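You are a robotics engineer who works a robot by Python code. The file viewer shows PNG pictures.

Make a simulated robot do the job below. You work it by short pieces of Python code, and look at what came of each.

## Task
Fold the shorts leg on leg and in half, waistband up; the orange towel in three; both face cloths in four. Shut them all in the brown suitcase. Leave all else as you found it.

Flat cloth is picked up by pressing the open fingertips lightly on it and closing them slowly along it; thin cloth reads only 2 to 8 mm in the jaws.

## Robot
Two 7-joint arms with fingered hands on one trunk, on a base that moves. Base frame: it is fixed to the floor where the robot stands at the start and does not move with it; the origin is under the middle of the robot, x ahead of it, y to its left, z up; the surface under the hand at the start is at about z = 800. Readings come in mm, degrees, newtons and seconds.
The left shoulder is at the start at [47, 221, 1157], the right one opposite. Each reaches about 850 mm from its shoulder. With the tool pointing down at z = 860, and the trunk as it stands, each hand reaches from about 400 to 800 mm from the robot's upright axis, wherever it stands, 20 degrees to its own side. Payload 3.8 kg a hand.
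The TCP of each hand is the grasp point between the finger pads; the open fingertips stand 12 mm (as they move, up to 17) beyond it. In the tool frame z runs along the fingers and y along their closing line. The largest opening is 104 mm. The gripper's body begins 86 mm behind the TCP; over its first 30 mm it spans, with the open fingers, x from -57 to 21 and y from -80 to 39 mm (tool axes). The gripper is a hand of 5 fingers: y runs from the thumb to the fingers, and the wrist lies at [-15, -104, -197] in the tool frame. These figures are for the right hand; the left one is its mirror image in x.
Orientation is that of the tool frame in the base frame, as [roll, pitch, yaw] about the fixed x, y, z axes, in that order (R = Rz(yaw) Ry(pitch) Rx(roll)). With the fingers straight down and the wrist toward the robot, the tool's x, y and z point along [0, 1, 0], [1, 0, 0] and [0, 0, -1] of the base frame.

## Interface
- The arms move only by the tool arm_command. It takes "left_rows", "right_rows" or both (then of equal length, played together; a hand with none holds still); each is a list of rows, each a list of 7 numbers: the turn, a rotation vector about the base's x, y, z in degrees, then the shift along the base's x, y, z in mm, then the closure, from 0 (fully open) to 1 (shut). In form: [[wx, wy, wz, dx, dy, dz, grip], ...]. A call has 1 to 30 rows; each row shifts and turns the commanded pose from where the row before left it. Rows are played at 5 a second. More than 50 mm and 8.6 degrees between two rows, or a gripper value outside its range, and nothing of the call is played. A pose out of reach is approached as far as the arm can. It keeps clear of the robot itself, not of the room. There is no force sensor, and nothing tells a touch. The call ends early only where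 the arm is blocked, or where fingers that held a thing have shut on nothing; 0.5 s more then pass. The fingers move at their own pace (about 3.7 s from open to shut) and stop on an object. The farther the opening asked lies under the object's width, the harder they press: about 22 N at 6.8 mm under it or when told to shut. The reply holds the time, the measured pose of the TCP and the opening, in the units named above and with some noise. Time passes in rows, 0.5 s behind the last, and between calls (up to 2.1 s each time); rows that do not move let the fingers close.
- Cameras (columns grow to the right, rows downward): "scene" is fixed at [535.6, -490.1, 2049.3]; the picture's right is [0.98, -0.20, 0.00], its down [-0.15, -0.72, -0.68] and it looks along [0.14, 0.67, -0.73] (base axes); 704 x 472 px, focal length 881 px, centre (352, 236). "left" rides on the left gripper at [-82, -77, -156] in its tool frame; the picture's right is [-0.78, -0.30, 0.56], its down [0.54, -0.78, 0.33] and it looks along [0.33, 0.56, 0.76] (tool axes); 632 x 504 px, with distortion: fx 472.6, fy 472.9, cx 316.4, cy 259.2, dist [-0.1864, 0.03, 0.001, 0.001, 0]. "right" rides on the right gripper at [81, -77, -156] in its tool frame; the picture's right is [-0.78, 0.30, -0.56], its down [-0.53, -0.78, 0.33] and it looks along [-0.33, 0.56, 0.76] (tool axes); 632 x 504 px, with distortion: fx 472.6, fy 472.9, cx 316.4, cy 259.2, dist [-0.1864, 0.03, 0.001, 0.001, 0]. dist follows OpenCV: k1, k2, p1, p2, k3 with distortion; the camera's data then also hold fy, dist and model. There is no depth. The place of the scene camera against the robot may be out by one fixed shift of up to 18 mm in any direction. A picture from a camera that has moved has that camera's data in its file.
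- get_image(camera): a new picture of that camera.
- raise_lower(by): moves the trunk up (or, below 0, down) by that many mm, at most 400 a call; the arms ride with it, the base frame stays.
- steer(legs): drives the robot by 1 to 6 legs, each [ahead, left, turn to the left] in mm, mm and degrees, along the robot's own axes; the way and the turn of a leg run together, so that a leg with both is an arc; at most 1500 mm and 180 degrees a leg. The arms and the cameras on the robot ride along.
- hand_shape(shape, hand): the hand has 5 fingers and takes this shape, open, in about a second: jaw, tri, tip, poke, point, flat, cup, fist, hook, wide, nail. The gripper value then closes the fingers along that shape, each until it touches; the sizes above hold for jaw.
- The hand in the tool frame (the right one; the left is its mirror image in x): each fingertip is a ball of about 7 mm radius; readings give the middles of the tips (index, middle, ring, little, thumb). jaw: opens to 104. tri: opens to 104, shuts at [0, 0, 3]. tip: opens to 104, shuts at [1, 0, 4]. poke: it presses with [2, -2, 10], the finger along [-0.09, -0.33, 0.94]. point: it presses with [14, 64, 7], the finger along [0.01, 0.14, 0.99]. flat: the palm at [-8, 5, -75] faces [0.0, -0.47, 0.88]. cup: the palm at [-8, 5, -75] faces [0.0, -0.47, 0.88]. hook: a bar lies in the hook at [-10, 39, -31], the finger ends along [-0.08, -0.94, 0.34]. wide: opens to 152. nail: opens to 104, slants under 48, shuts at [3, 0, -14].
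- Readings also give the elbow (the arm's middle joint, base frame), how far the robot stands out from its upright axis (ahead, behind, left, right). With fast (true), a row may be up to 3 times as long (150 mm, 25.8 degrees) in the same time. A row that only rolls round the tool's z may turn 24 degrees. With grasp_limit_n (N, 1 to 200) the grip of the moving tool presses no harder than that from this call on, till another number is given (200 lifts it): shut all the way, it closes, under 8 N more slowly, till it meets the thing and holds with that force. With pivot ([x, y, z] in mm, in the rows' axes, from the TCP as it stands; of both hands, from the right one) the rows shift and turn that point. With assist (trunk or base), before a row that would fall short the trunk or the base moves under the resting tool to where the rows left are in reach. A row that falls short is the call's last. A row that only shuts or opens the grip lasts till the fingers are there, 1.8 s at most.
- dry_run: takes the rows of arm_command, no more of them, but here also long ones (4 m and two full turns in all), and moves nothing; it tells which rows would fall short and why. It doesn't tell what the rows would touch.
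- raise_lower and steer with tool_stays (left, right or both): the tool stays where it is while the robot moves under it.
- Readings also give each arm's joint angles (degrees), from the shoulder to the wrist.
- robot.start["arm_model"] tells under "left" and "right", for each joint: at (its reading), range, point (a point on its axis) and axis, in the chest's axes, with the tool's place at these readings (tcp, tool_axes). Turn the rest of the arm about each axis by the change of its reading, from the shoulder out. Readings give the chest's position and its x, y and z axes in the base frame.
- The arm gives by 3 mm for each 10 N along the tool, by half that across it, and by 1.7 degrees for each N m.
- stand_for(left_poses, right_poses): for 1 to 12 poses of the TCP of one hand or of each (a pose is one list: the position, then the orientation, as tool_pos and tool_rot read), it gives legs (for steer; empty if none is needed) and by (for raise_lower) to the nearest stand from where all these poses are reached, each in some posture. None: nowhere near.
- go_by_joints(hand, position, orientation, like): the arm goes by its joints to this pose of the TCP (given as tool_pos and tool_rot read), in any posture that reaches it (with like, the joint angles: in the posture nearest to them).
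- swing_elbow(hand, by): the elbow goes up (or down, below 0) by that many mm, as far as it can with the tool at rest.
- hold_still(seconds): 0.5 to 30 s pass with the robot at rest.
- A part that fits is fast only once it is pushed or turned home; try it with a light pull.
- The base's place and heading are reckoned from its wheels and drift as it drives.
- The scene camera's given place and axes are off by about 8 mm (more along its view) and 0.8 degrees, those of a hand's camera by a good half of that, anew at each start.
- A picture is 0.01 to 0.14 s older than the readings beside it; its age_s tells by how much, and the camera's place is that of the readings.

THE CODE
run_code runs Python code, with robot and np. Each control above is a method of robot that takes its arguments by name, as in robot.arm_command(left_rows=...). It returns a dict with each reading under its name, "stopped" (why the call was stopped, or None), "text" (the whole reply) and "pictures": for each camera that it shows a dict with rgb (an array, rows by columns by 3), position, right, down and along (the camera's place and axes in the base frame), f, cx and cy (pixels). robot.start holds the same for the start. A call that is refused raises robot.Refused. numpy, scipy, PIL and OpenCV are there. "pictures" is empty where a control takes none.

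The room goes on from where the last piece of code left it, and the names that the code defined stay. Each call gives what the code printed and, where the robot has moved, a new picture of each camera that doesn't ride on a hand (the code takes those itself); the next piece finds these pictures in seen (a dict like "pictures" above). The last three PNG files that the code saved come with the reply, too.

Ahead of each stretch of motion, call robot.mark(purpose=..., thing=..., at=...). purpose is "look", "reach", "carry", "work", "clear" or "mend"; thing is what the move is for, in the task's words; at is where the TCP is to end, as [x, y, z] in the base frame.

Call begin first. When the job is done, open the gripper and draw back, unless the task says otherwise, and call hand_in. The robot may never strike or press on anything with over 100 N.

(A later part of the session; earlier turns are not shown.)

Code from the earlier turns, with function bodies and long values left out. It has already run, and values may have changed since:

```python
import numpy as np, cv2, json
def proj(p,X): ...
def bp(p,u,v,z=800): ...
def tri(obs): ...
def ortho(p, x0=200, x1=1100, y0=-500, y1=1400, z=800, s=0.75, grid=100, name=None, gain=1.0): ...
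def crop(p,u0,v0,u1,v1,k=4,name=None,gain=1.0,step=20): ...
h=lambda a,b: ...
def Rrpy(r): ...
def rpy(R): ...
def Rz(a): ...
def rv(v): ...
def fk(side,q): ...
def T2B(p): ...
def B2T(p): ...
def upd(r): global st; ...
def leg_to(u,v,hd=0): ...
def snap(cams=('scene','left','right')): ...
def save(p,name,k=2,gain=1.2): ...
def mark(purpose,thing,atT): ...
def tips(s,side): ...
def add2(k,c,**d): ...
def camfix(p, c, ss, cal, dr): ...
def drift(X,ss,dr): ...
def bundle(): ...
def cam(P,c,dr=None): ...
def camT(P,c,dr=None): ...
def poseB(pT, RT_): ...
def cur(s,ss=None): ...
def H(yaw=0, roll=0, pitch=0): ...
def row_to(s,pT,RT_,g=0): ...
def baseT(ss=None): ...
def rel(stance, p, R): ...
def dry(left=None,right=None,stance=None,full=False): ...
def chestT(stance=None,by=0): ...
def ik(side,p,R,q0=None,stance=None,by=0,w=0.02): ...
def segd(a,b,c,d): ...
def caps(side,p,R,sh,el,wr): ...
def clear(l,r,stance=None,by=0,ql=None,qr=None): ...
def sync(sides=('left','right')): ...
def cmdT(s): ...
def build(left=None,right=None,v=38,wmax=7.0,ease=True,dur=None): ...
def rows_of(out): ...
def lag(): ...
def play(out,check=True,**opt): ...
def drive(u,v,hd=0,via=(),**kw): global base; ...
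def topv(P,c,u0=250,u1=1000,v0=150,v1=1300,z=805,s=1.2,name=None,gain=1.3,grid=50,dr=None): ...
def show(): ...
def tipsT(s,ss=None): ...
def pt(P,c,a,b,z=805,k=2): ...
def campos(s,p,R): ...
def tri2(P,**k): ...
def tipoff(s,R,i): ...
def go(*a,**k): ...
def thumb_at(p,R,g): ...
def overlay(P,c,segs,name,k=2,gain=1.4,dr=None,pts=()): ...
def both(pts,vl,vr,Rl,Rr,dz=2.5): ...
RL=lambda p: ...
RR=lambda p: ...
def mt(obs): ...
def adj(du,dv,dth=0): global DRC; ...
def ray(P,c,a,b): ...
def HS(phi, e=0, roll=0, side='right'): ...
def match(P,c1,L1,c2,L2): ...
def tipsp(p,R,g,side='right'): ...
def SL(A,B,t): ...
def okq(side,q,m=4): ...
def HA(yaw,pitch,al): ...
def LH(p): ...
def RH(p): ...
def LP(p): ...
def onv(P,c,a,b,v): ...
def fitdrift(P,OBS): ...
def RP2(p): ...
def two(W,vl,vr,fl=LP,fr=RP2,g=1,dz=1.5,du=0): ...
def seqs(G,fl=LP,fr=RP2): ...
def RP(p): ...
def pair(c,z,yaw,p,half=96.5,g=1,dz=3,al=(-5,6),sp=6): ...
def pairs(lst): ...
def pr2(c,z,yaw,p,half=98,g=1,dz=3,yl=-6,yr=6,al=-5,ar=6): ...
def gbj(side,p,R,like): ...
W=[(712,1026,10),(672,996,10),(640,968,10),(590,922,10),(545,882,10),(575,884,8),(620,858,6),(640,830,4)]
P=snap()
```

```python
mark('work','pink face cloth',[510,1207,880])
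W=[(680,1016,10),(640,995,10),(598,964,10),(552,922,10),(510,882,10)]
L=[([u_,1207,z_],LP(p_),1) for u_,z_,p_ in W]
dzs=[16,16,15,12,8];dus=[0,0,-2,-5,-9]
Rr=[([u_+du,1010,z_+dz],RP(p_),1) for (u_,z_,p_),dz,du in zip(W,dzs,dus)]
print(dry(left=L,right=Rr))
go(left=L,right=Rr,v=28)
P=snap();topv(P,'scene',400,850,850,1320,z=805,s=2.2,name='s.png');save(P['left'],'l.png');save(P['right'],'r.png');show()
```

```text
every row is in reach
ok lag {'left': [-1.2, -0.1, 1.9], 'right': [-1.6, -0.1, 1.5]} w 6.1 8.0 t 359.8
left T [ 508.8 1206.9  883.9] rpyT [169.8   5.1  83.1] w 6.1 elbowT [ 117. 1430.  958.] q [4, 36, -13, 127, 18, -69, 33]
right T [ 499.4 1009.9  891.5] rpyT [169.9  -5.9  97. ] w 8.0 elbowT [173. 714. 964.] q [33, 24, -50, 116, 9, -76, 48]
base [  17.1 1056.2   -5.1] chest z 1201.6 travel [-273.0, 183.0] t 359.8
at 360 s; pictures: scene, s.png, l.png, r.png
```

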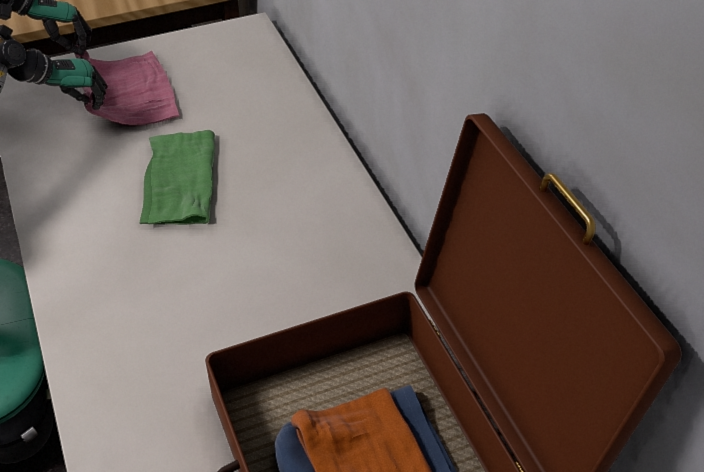

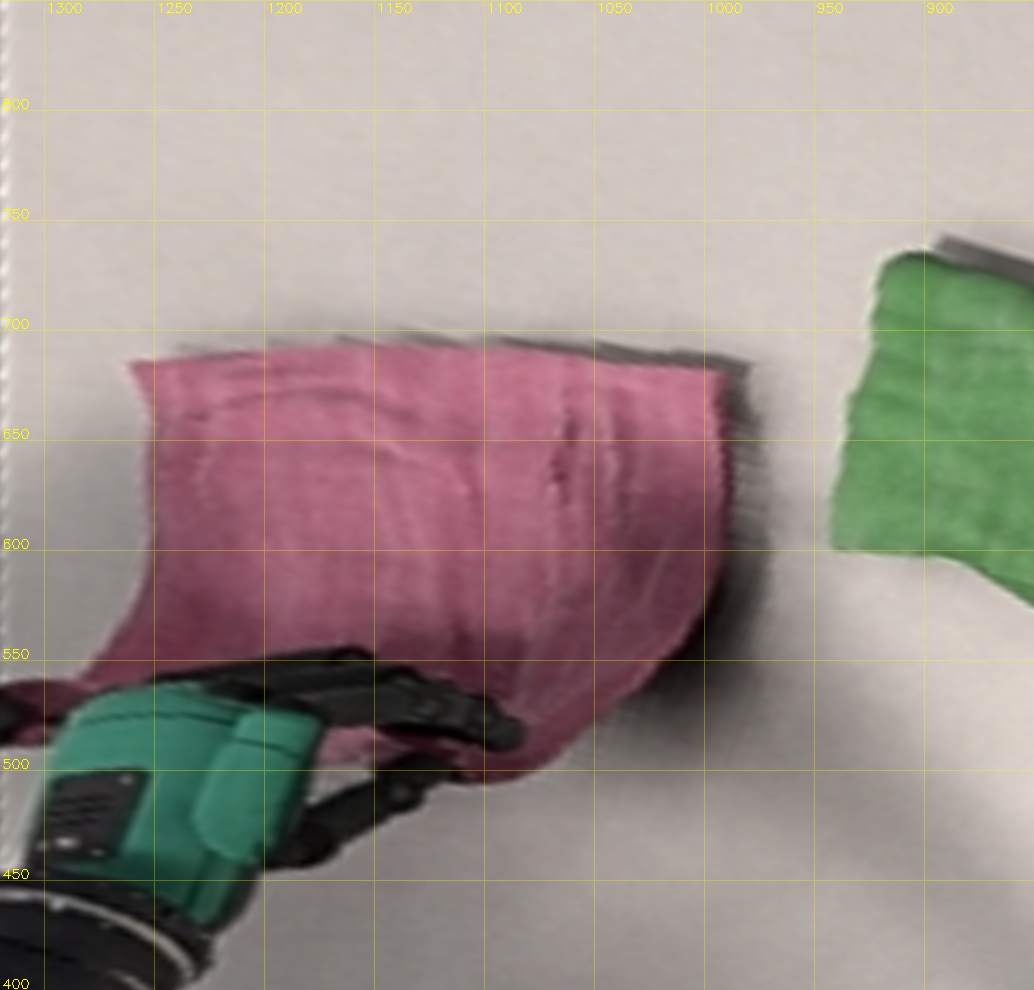

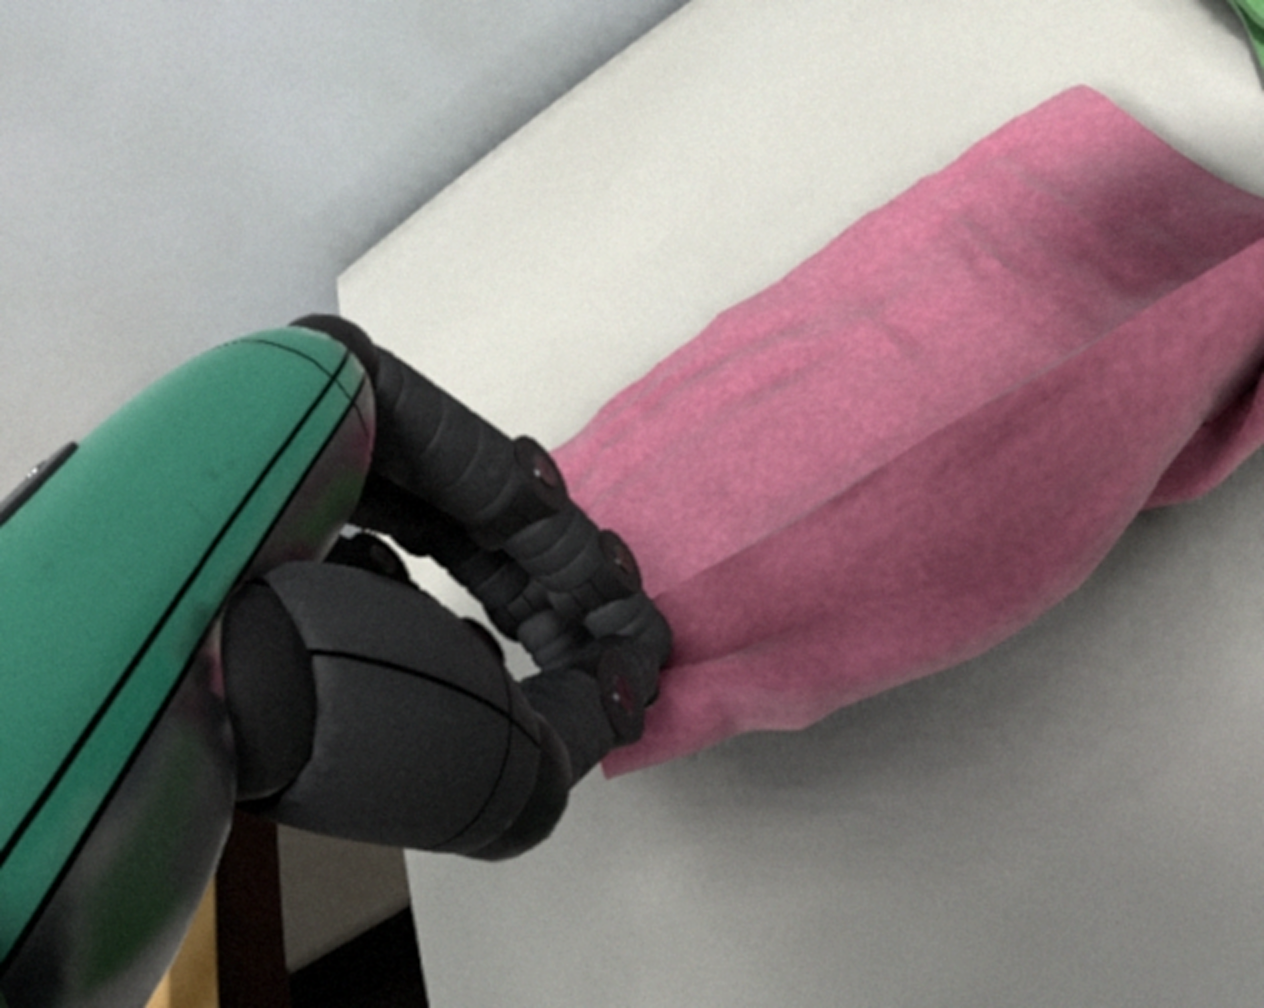

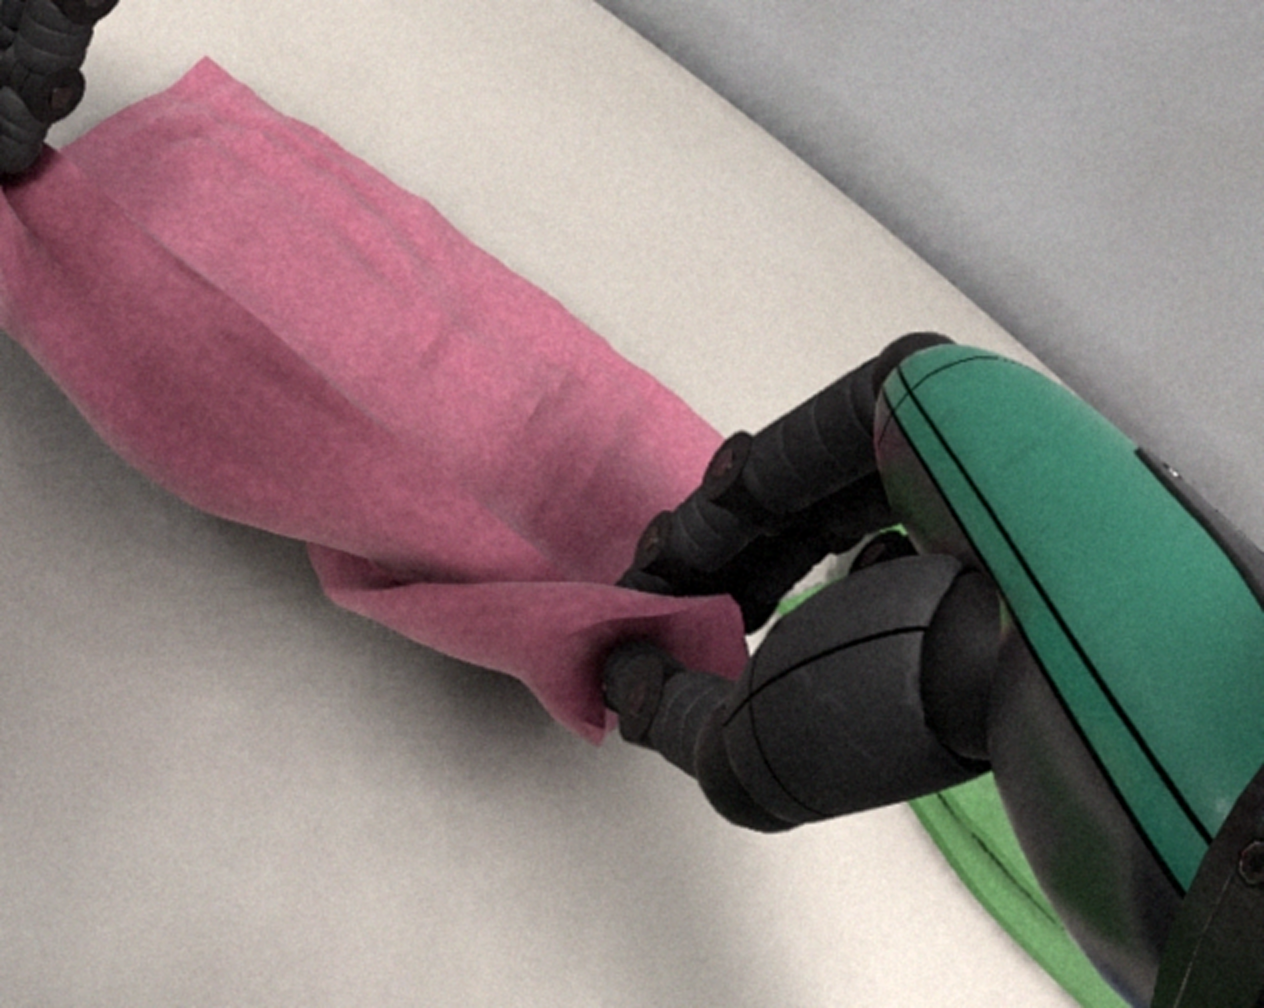

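```python
mark('work','pink face cloth',[620,1208,832])
L=[([548,1207,885],LP(10),1),([583,1207,873],LP(9),1),([607,1208,851],LP(7),1),([618,1208,832],LP(5),1)]
Rr=[([546,1010,893],RP(10),1),([587,1010,881],RP(9),1),([614,1011,858],RP(7),1),([628,1011,838],RP(5),1)]
print(dry(left=L,right=Rr))
go(left=L,right=Rr,v=22)
P=snap();topv(P,'scene',400,850,850,1320,z=808,s=2.2,name='s.png');save(P['left'],'l.png');save(P['right'],'r.png');show()
```

```text
every row is in reach
ok lag {'left': [-1.6, -0.6, 1.9], 'right': [-2.0, -0.1, 2.4]} w 6.1 6.1 t 361.8
left T [ 616.4 1207.4  833.9] rpyT [175.    5.2  83.4] w 6.1 elbowT [ 202. 1384.  961.] q [25, 28, -20, 96, 23, -64, 23]
right T [ 626.  1010.9  840.4] rpyT [175.1  -5.9  96.6] w 6.1 elbowT [242. 774. 996.] q [47, 11, -49, 77, 18, -61, 37]
base [  17.1 1056.2   -5.1] chest z 1201.9 travel [-273.0, 183.0] t 361.8
at 362 s; pictures: scene, s.png, l.png, r.png
```

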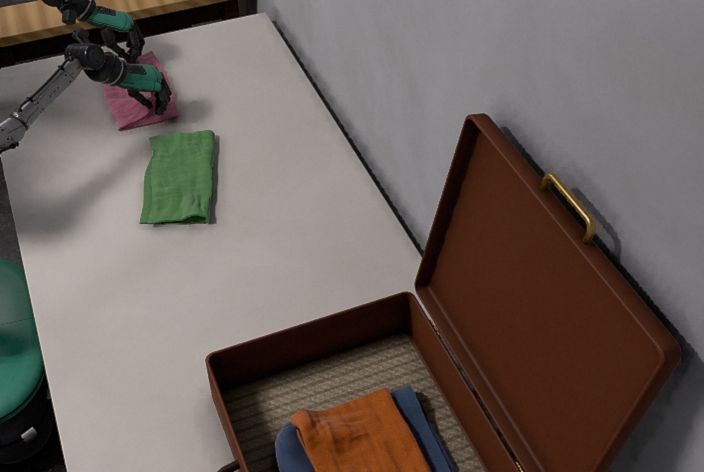

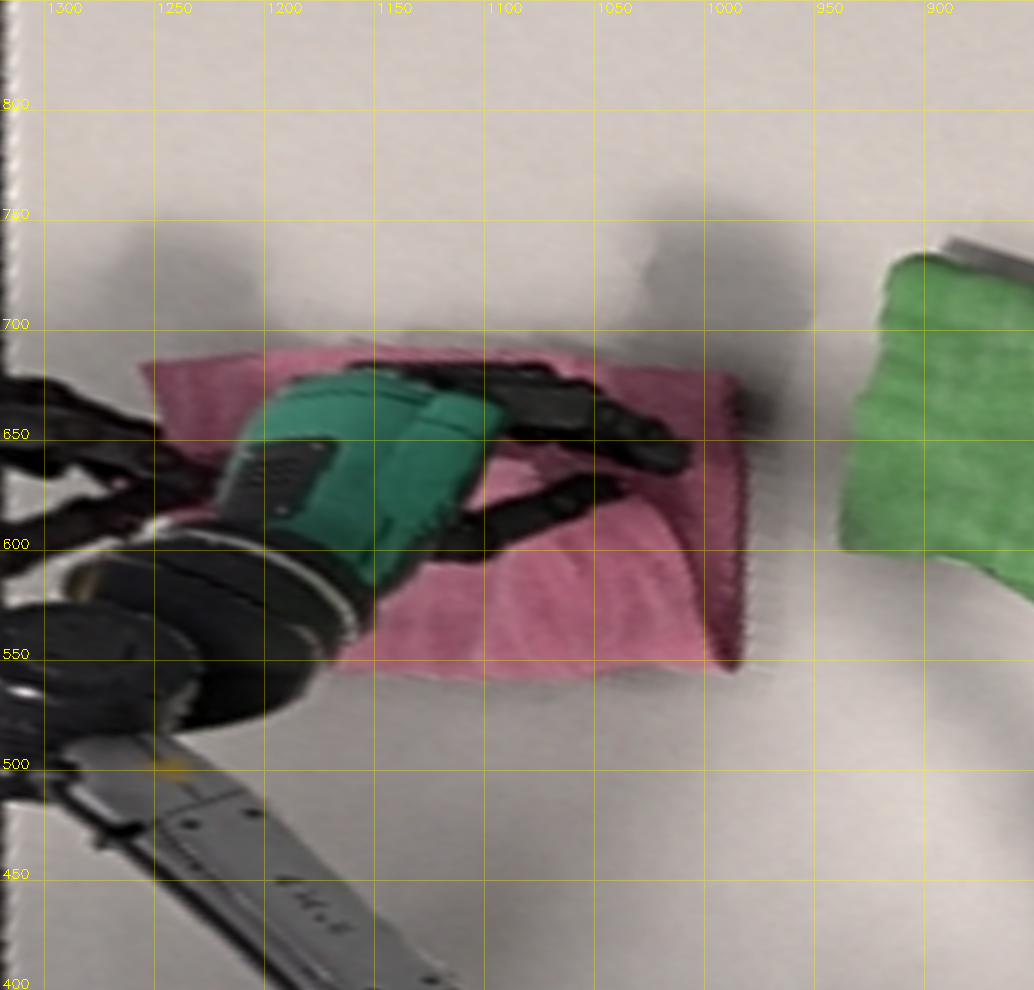

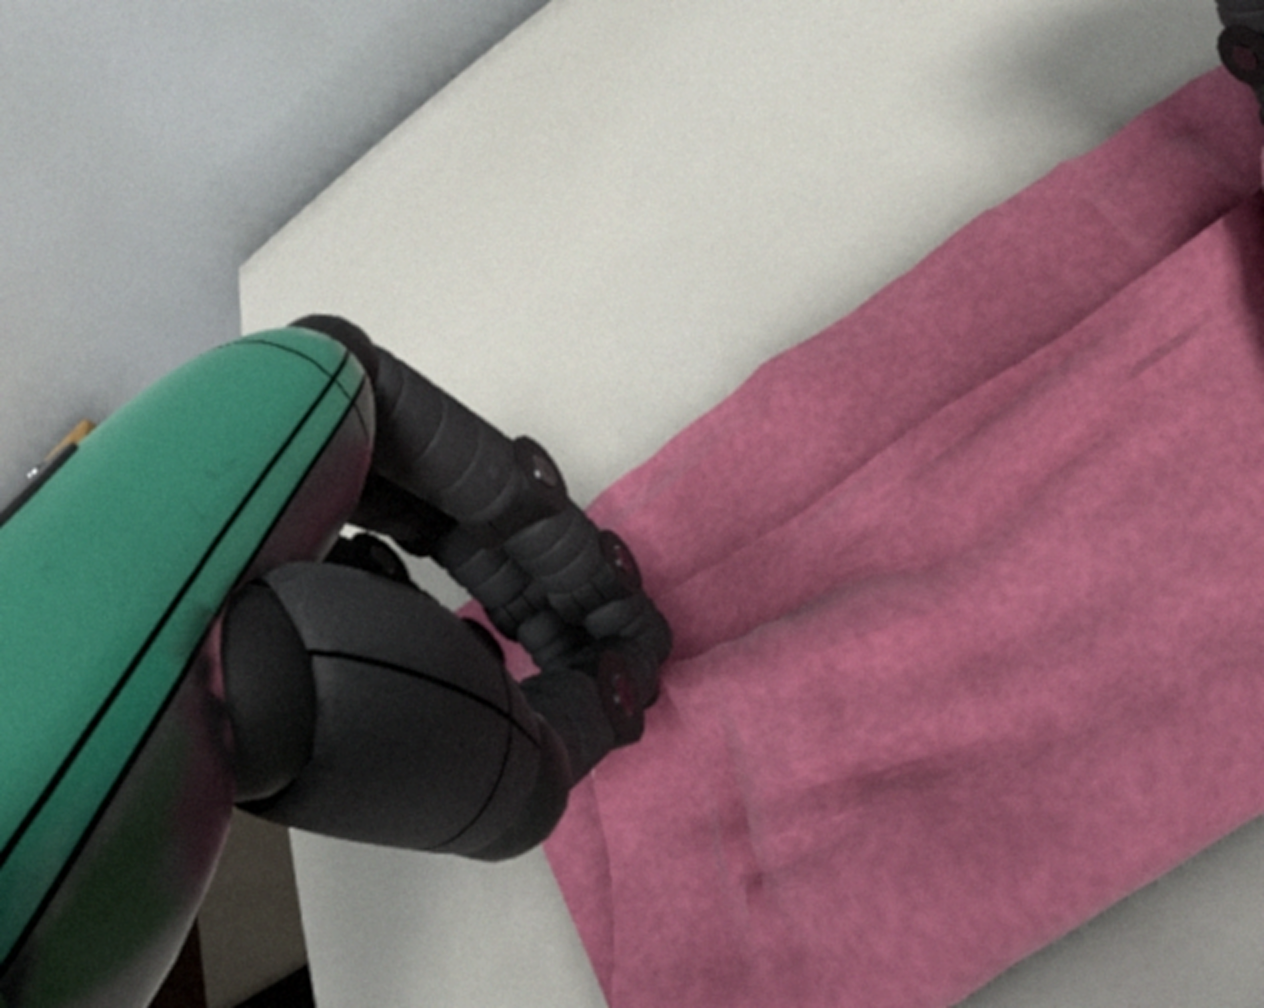

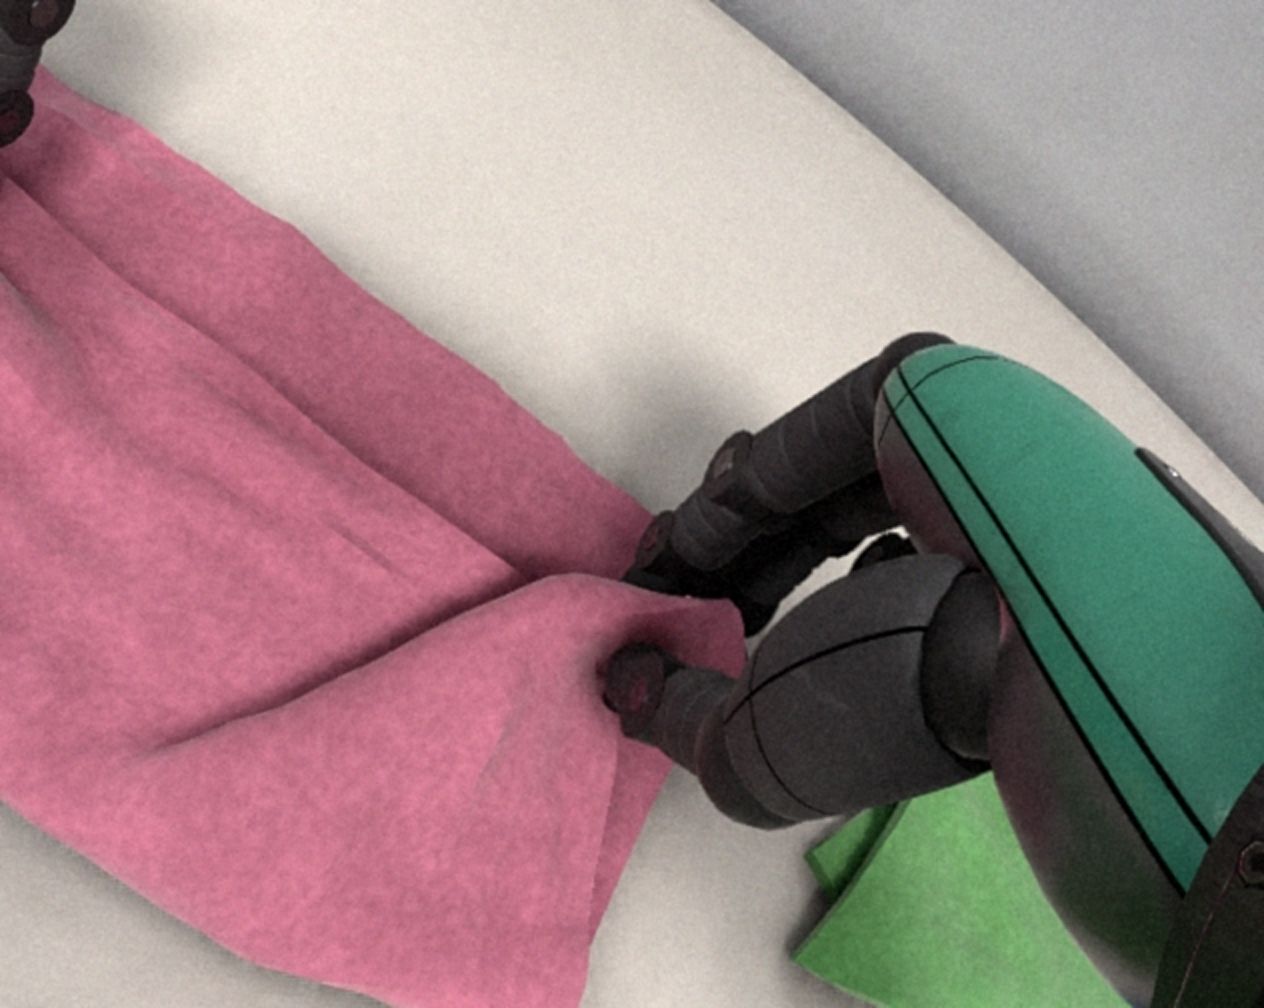

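```python
topv(P,'left',500,740,960,1290,z=812,s=3.5,name='l.png',gain=1.4);topv(P,'right',500,740,960,1290,z=812,s=3.5,name='r.png',gain=1.4)
for a,b in [((775,352),(297,228)),((1065,162),(560,437)),((945,405),(250,368))]:
    print(tri2(P,left=a,right=b))
```

```text
(array([ 702.9, 1141.9,  803.6]), [array([-0.9, -1.1]), array([-0.7,  1.2])])
(array([ 699.4, 1048.7,  800.7]), [array([-1.1, -1.4]), array([-0.9,  1.4])])
(array([ 647.8, 1119.5,  815. ]), [array([-1.3, -1.6]), array([-1.1,  1.7])])
at 362 s; pictures: l.png, r.png
```

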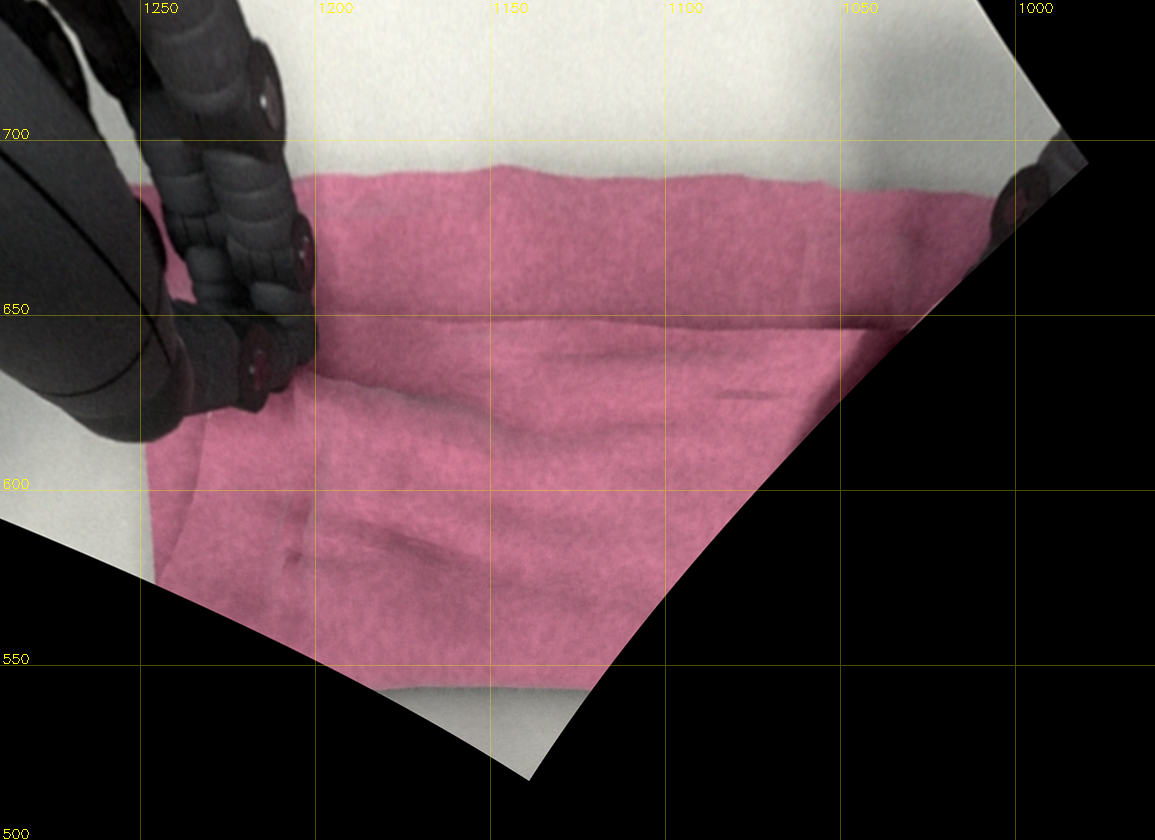

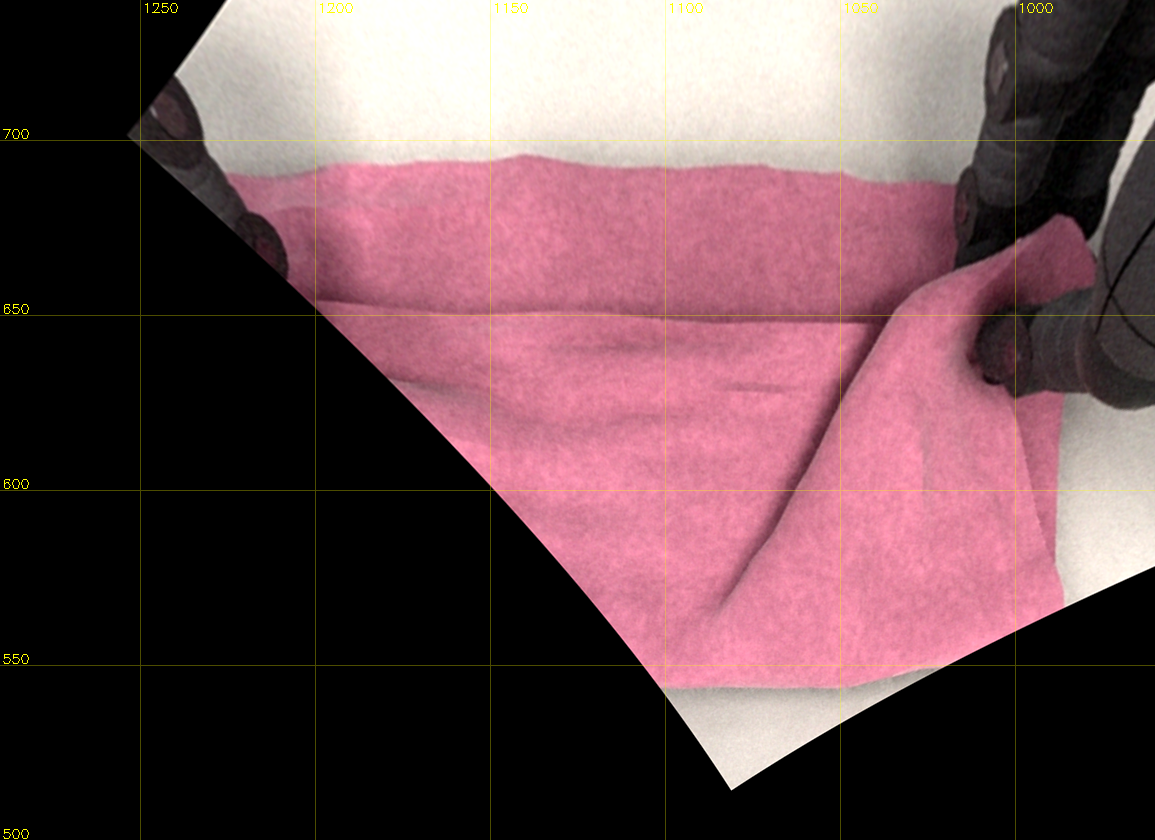

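```python
mark('work','pink face cloth',[650,1212,821])
L=[([636,1210,830],LP(5),1),([650,1212,822],LP(4),1)]
Rr=[([645,1006,836],RP(5),1),([657,1001,827],RP(4),1)]
go(left=L,right=Rr,v=12)
P=snap();topv(P,'left',500,740,960,1290,z=812,s=3.5,name='l.png',gain=1.4);topv(P,'right',500,740,960,1290,z=812,s=3.5,name='r.png',gain=1.4);crop(P['scene'],90,30,210,150,k=8,name='s.png',gain=1.4);show()
```

```text
ok lag {'left': [-1.5, -0.5, 2.4], 'right': [-1.4, 0.4, 1.7]} w 6.1 6.1 t 363.0
left T [ 648.5 1211.5  824.4] rpyT [175.7   5.3  83.4] w 6.1 elbowT [ 228. 1371.  969.] q [31, 26, -22, 86, 24, -61, 20]
right T [ 655.6 1001.4  828.7] rpyT [176.3  -5.9  96.5] w 6.1 elbowT [ 258.  788. 1010.] q [51, 8, -48, 66, 22, -57, 33]
base [  17.1 1056.2   -5.1] chest z 1201.8 travel [-273.0, 183.0] t 363.0
at 363 s; pictures: scene, l.png, r.png, s.png
```

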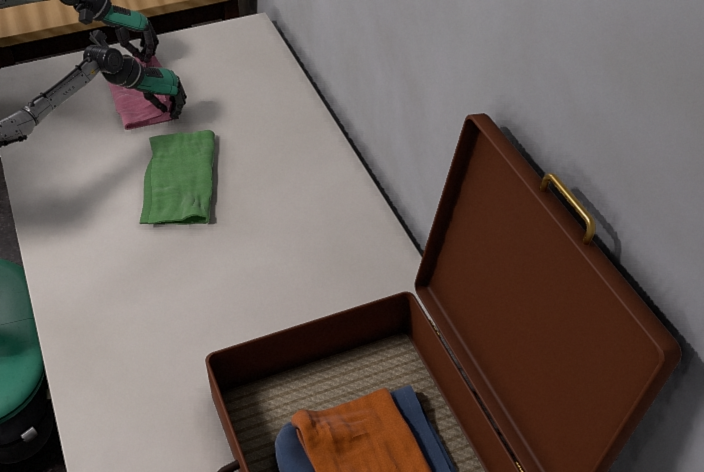

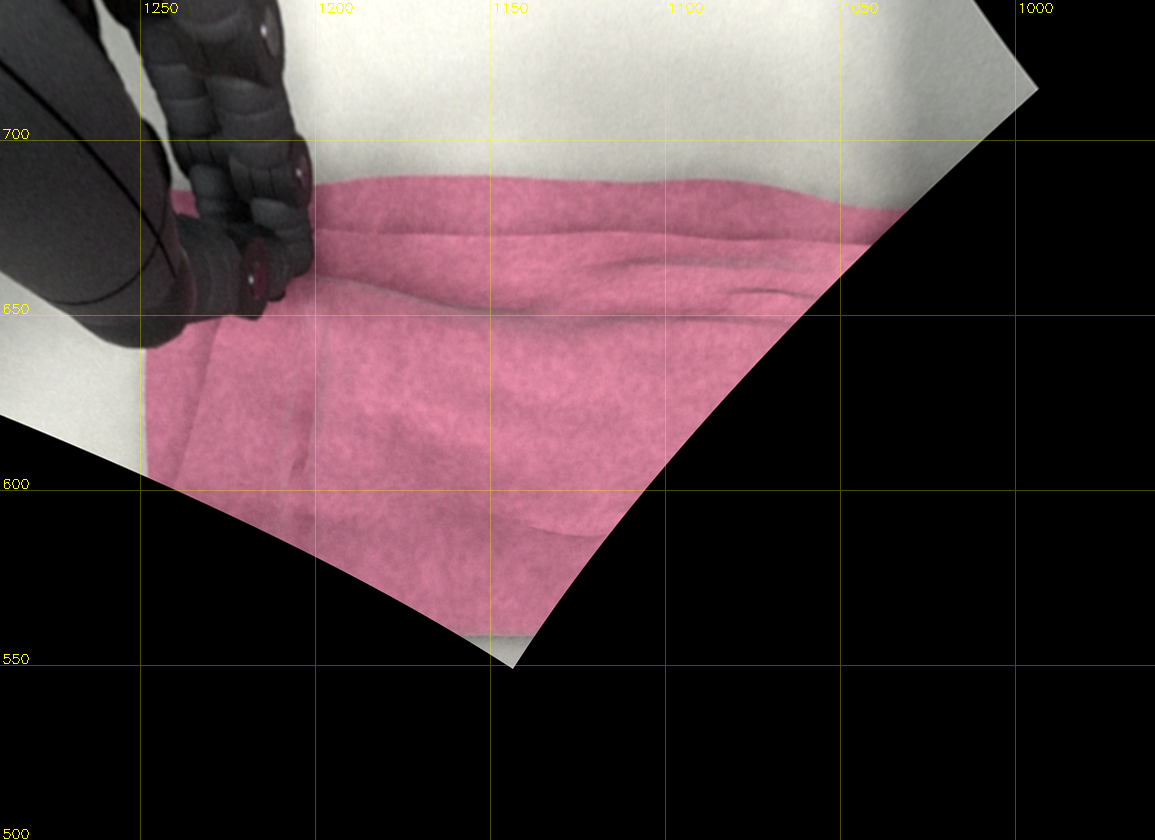

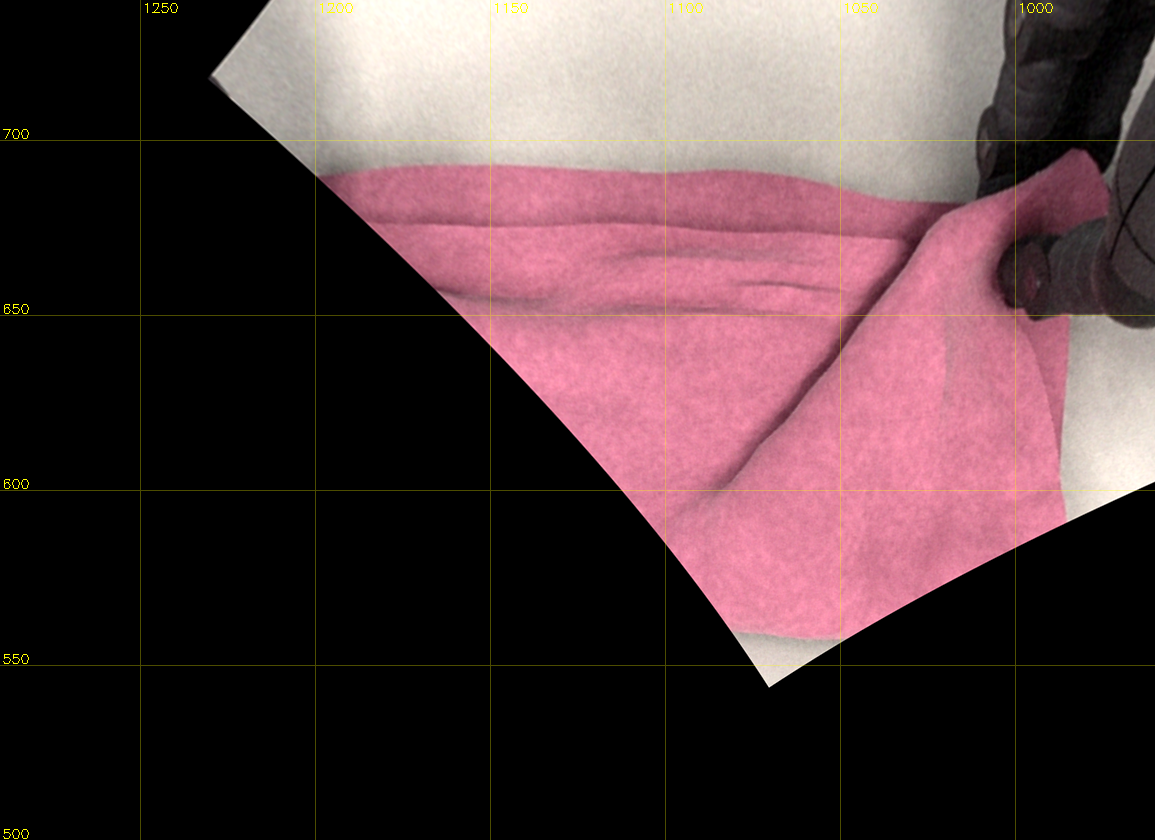

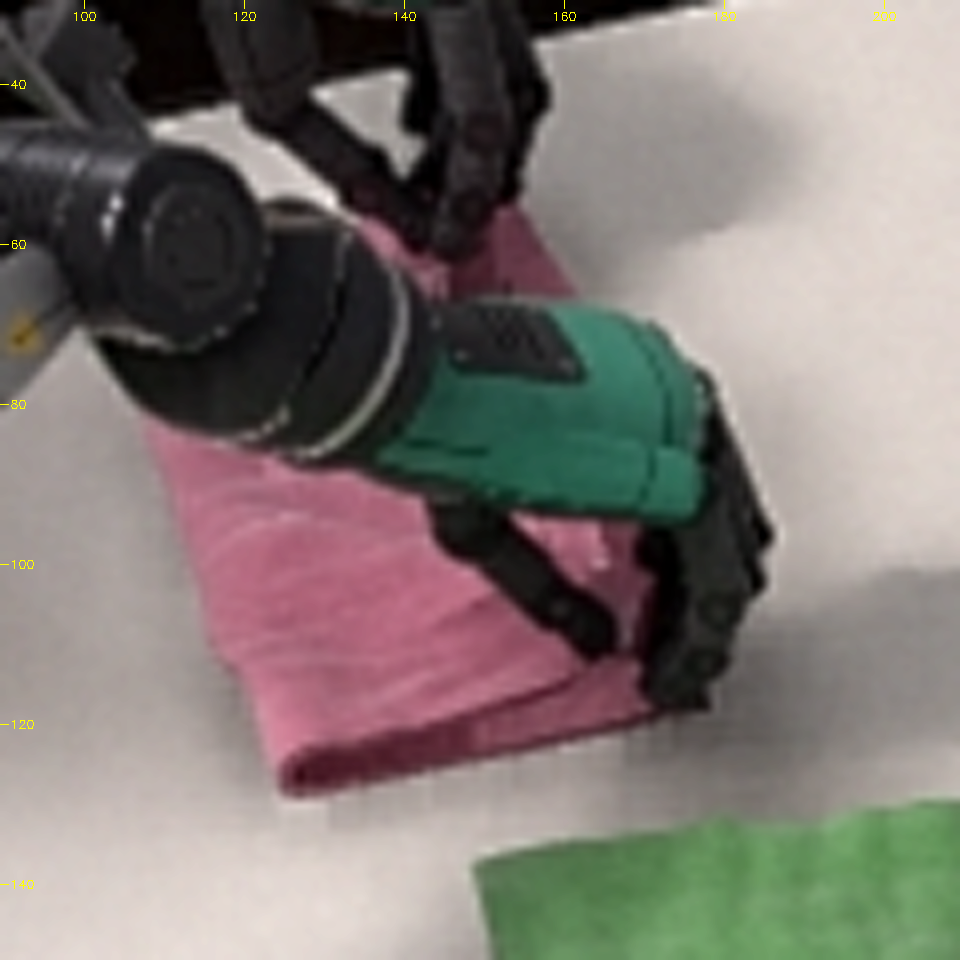

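```python
mark('clear','pink face cloth',[672,1214,826])
L=[([661,1213,822],LP(4),0.8),([674,1215,824],LP(4),0.55)]
Rr=[([668,999,827],RP(4),0.8),([683,996,829],RP(4),0.55)]
go(left=L,right=Rr,dur=[4,5],ease=False) if False else None
```

```text
at 363 s; pictures: none, as the robot has not moved
```

```python
mark('clear','pink face cloth',[676,1216,880])
L=[([661,1213,822],LP(4),0.8),([674,1215,824],LP(4),0.55),([676,1216,875],LP(4),0.45)]
Rr=[([668,999,827],RP(4),0.8),([683,996,829],RP(4),0.55),([686,994,885],RP(4),0.45)]
go(left=L,right=Rr,dur=[4,5,3],ease=False)
P=snap();topv(P,'left',500,740,960,1290,z=812,s=3.5,name='l.png',gain=1.4);topv(P,'right',500,740,960,1290,z=812,s=3.5,name='r.png',gain=1.4);crop(P['scene'],90,30,210,150,k=8,name='s.png',gain=1.4);show()
```

```text
ok lag {'left': [-1.4, 0.3, 2.7], 'right': [-1.5, -0.3, 2.0]} w 55.9 56.6 t 365.9
left T [ 674.6 1216.3  877.7] rpyT [175.7   5.3  83.4] w 55.9 elbowT [ 257. 1366.  989.] q [38, 25, -21, 84, 27, -66, 18]
right T [684.5 993.7 887. ] rpyT [176.2  -5.9  96.5] w 56.6 elbowT [ 282.  793. 1042.] q [59, 6, -47, 62, 27, -60, 29]
base [  17.1 1056.2   -5.1] chest z 1202.0 travel [-273.0, 183.0] t 365.9
at 366 s; pictures: scene, l.png, r.png, s.png
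```

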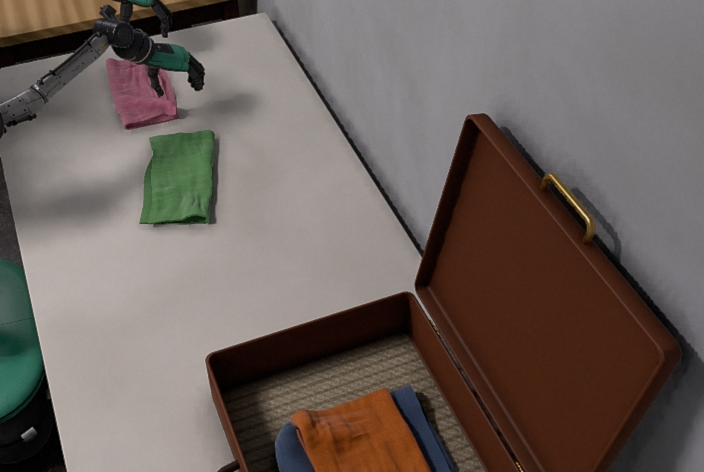

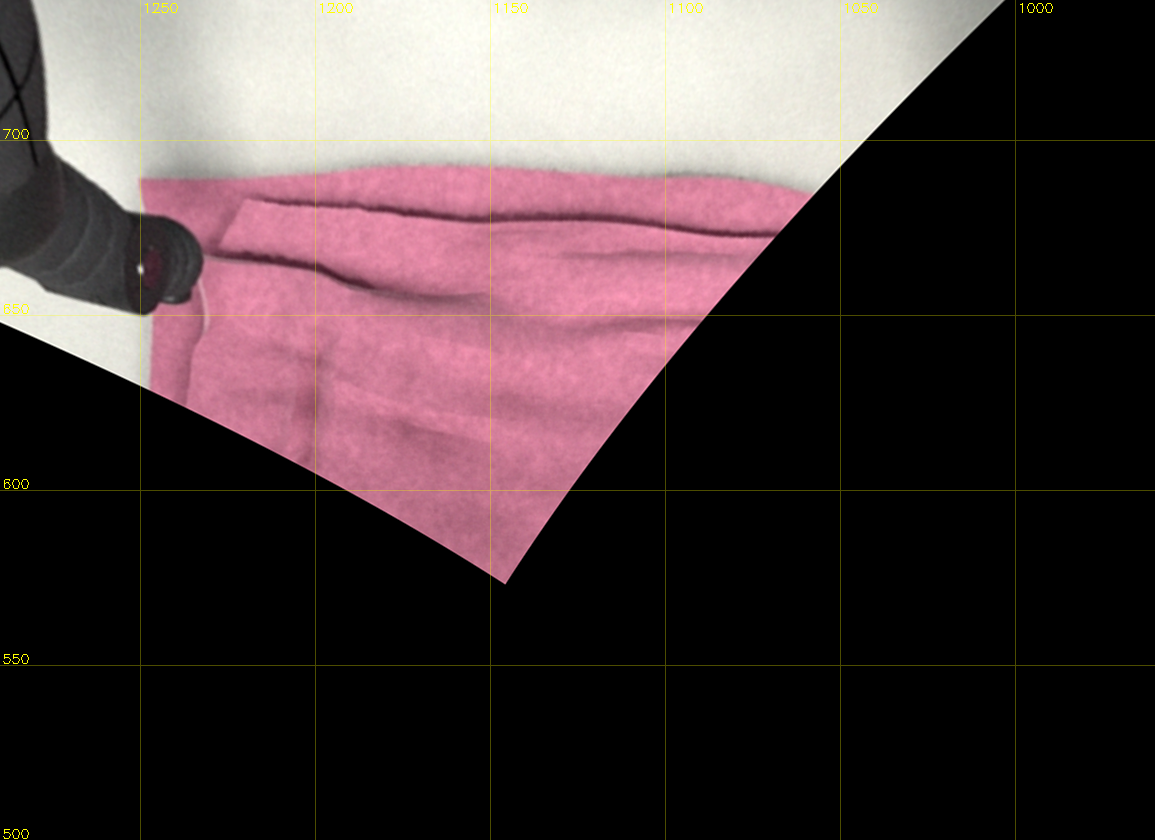

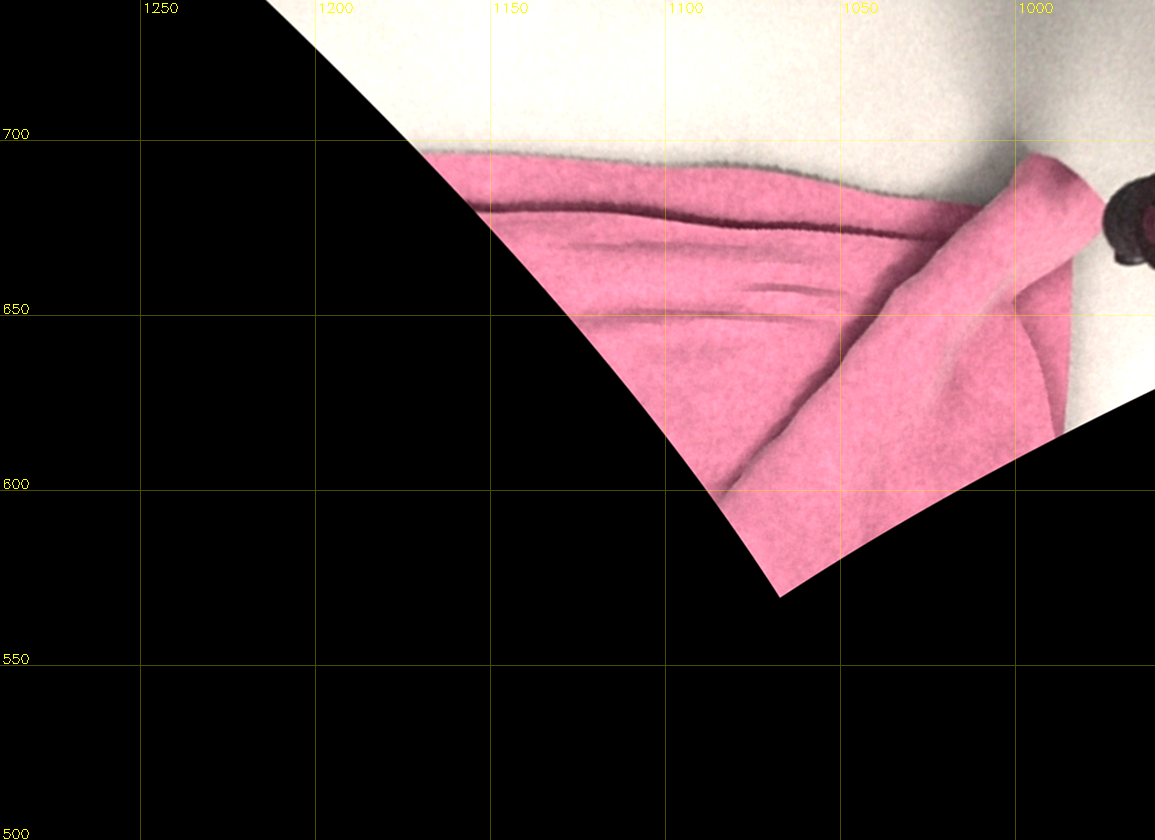

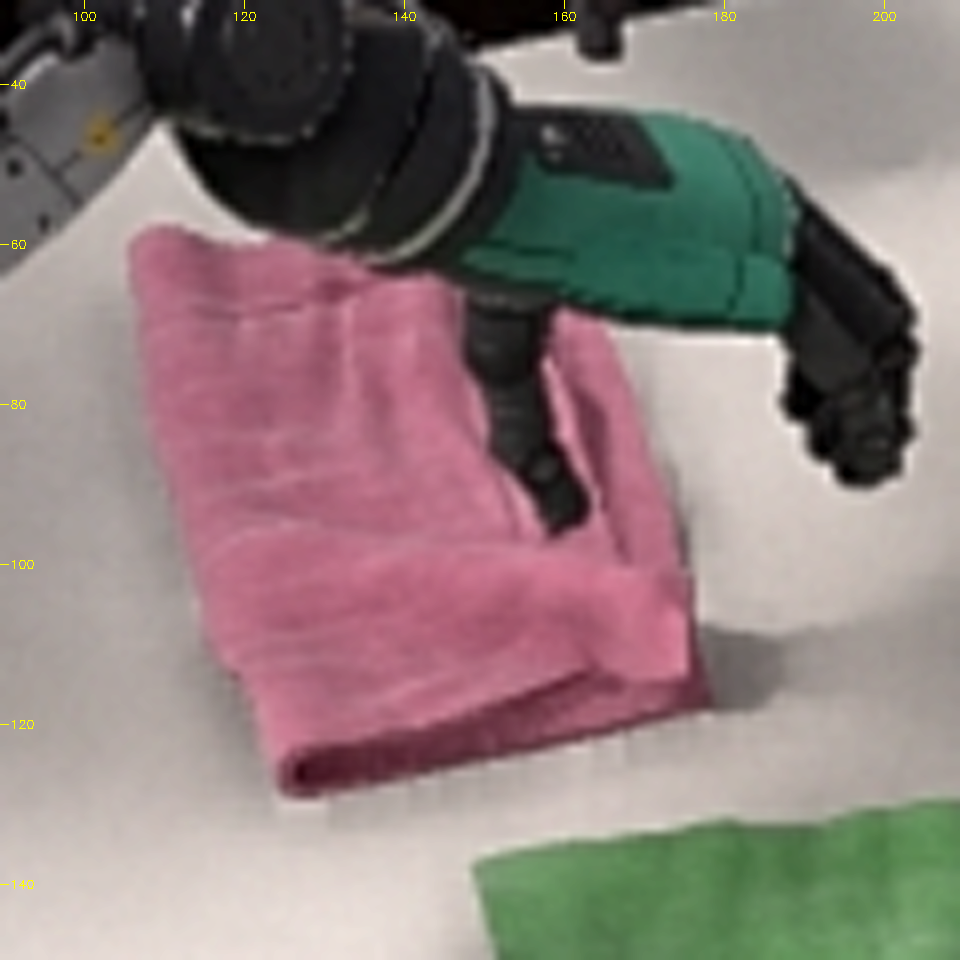

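```python
for g in [0,0.2,0.3,0.45,0.6,0.8,1.0]:
    print(g,np.round(tipsp(np.zeros(3),HA(0,2,0),g,'right'),1).tolist())
topv(P,'scene',450,800,600,1300,z=810,s=1.8,name='s.png')
print(dry(left=[([660,1190,905],HA(-35,4,-3),0.4),([630,1135,895],HA(-70,3,-2),0.3),([620,1112,850],HA(-90,2,-2),0.3),([620,1112,815],HA(-90,2,-2),0.3),([620,1112,1000],HA(-90,2,-2),0.3)],
          right=[([670,930,910],HA(28,4,3),0.4),([640,840,900],HA(56,3,2),0.3),([627,795,850],HA(73,2,2),0.3),([627,795,818],HA(73,2,2),0.3),([627,795,1000],HA(73,2,2),0.3)]))
print(ik('left',[620,1112,815],HA(-90,2,-2)));print(ik('right',[627,795,818],HA(73,2,2)))
```

```text
0 [[59.1, 6.0, -1.9], [59.1, -11.0, -1.9], [-59.9, 0.0, -5.1]]
0.2 [[48.7, 6.0, -2.3], [48.7, -11.0, -2.3], [-49.5, 0.0, -4.7]]
0.3 [[43.5, 6.0, -2.5], [43.5, -11.0, -2.5], [-44.3, 0.0, -4.5]]
0.45 [[35.7, 6.0, -2.8], [35.7, -11.0, -2.8], [-36.5, 0.0, -4.3]]
0.6 [[27.9, 6.0, -3.0], [27.9, -11.0, -3.0], [-28.7, 0.0, -4.0]]
0.8 [[17.5, 6.0, -3.4], [17.5, -11.0, -3.4], [-18.3, 0.0, -3.6]]
1.0 [[7.1, 6.0, -3.8], [7.1, -11.0, -3.8], [-7.9, 0.0, -3.3]]
right hand would fall short: row 4 (row 4: the arm is stretched; short by 3.0 mm and 0.0 degrees; another posture of the arm reaches the last pose; with assist the robot looks for a place from which the rows are in reach)
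(array([ 54.90855652,   8.61329558, -18.85498961,  43.22763489,
        58.44348616, -84.72674332, -79.50645068]), np.float64(0.04213512346005991), array([  76.38570989, 1266.668286  , 1198.64034186]), array([ 318.28401356, 1278.9724834 , 1032.81361353]), array([ 641.85252884, 1223.24477987, 1007.83920512]))
(array([ 71.47778593,  10.35306432, -18.67306798,  11.70651444,
        61.60806167, -78.27561961, -92.74838267]), np.float64(1.8186921777371858), array([  36.16622554,  826.31231904, 1198.6778147 ]), array([ 307.09300942,  758.23656643, 1108.55802869]), array([ 612.67272912,  683.1721192 , 1011.41998742]))
at 366 s; pictures: scene, s.png
```

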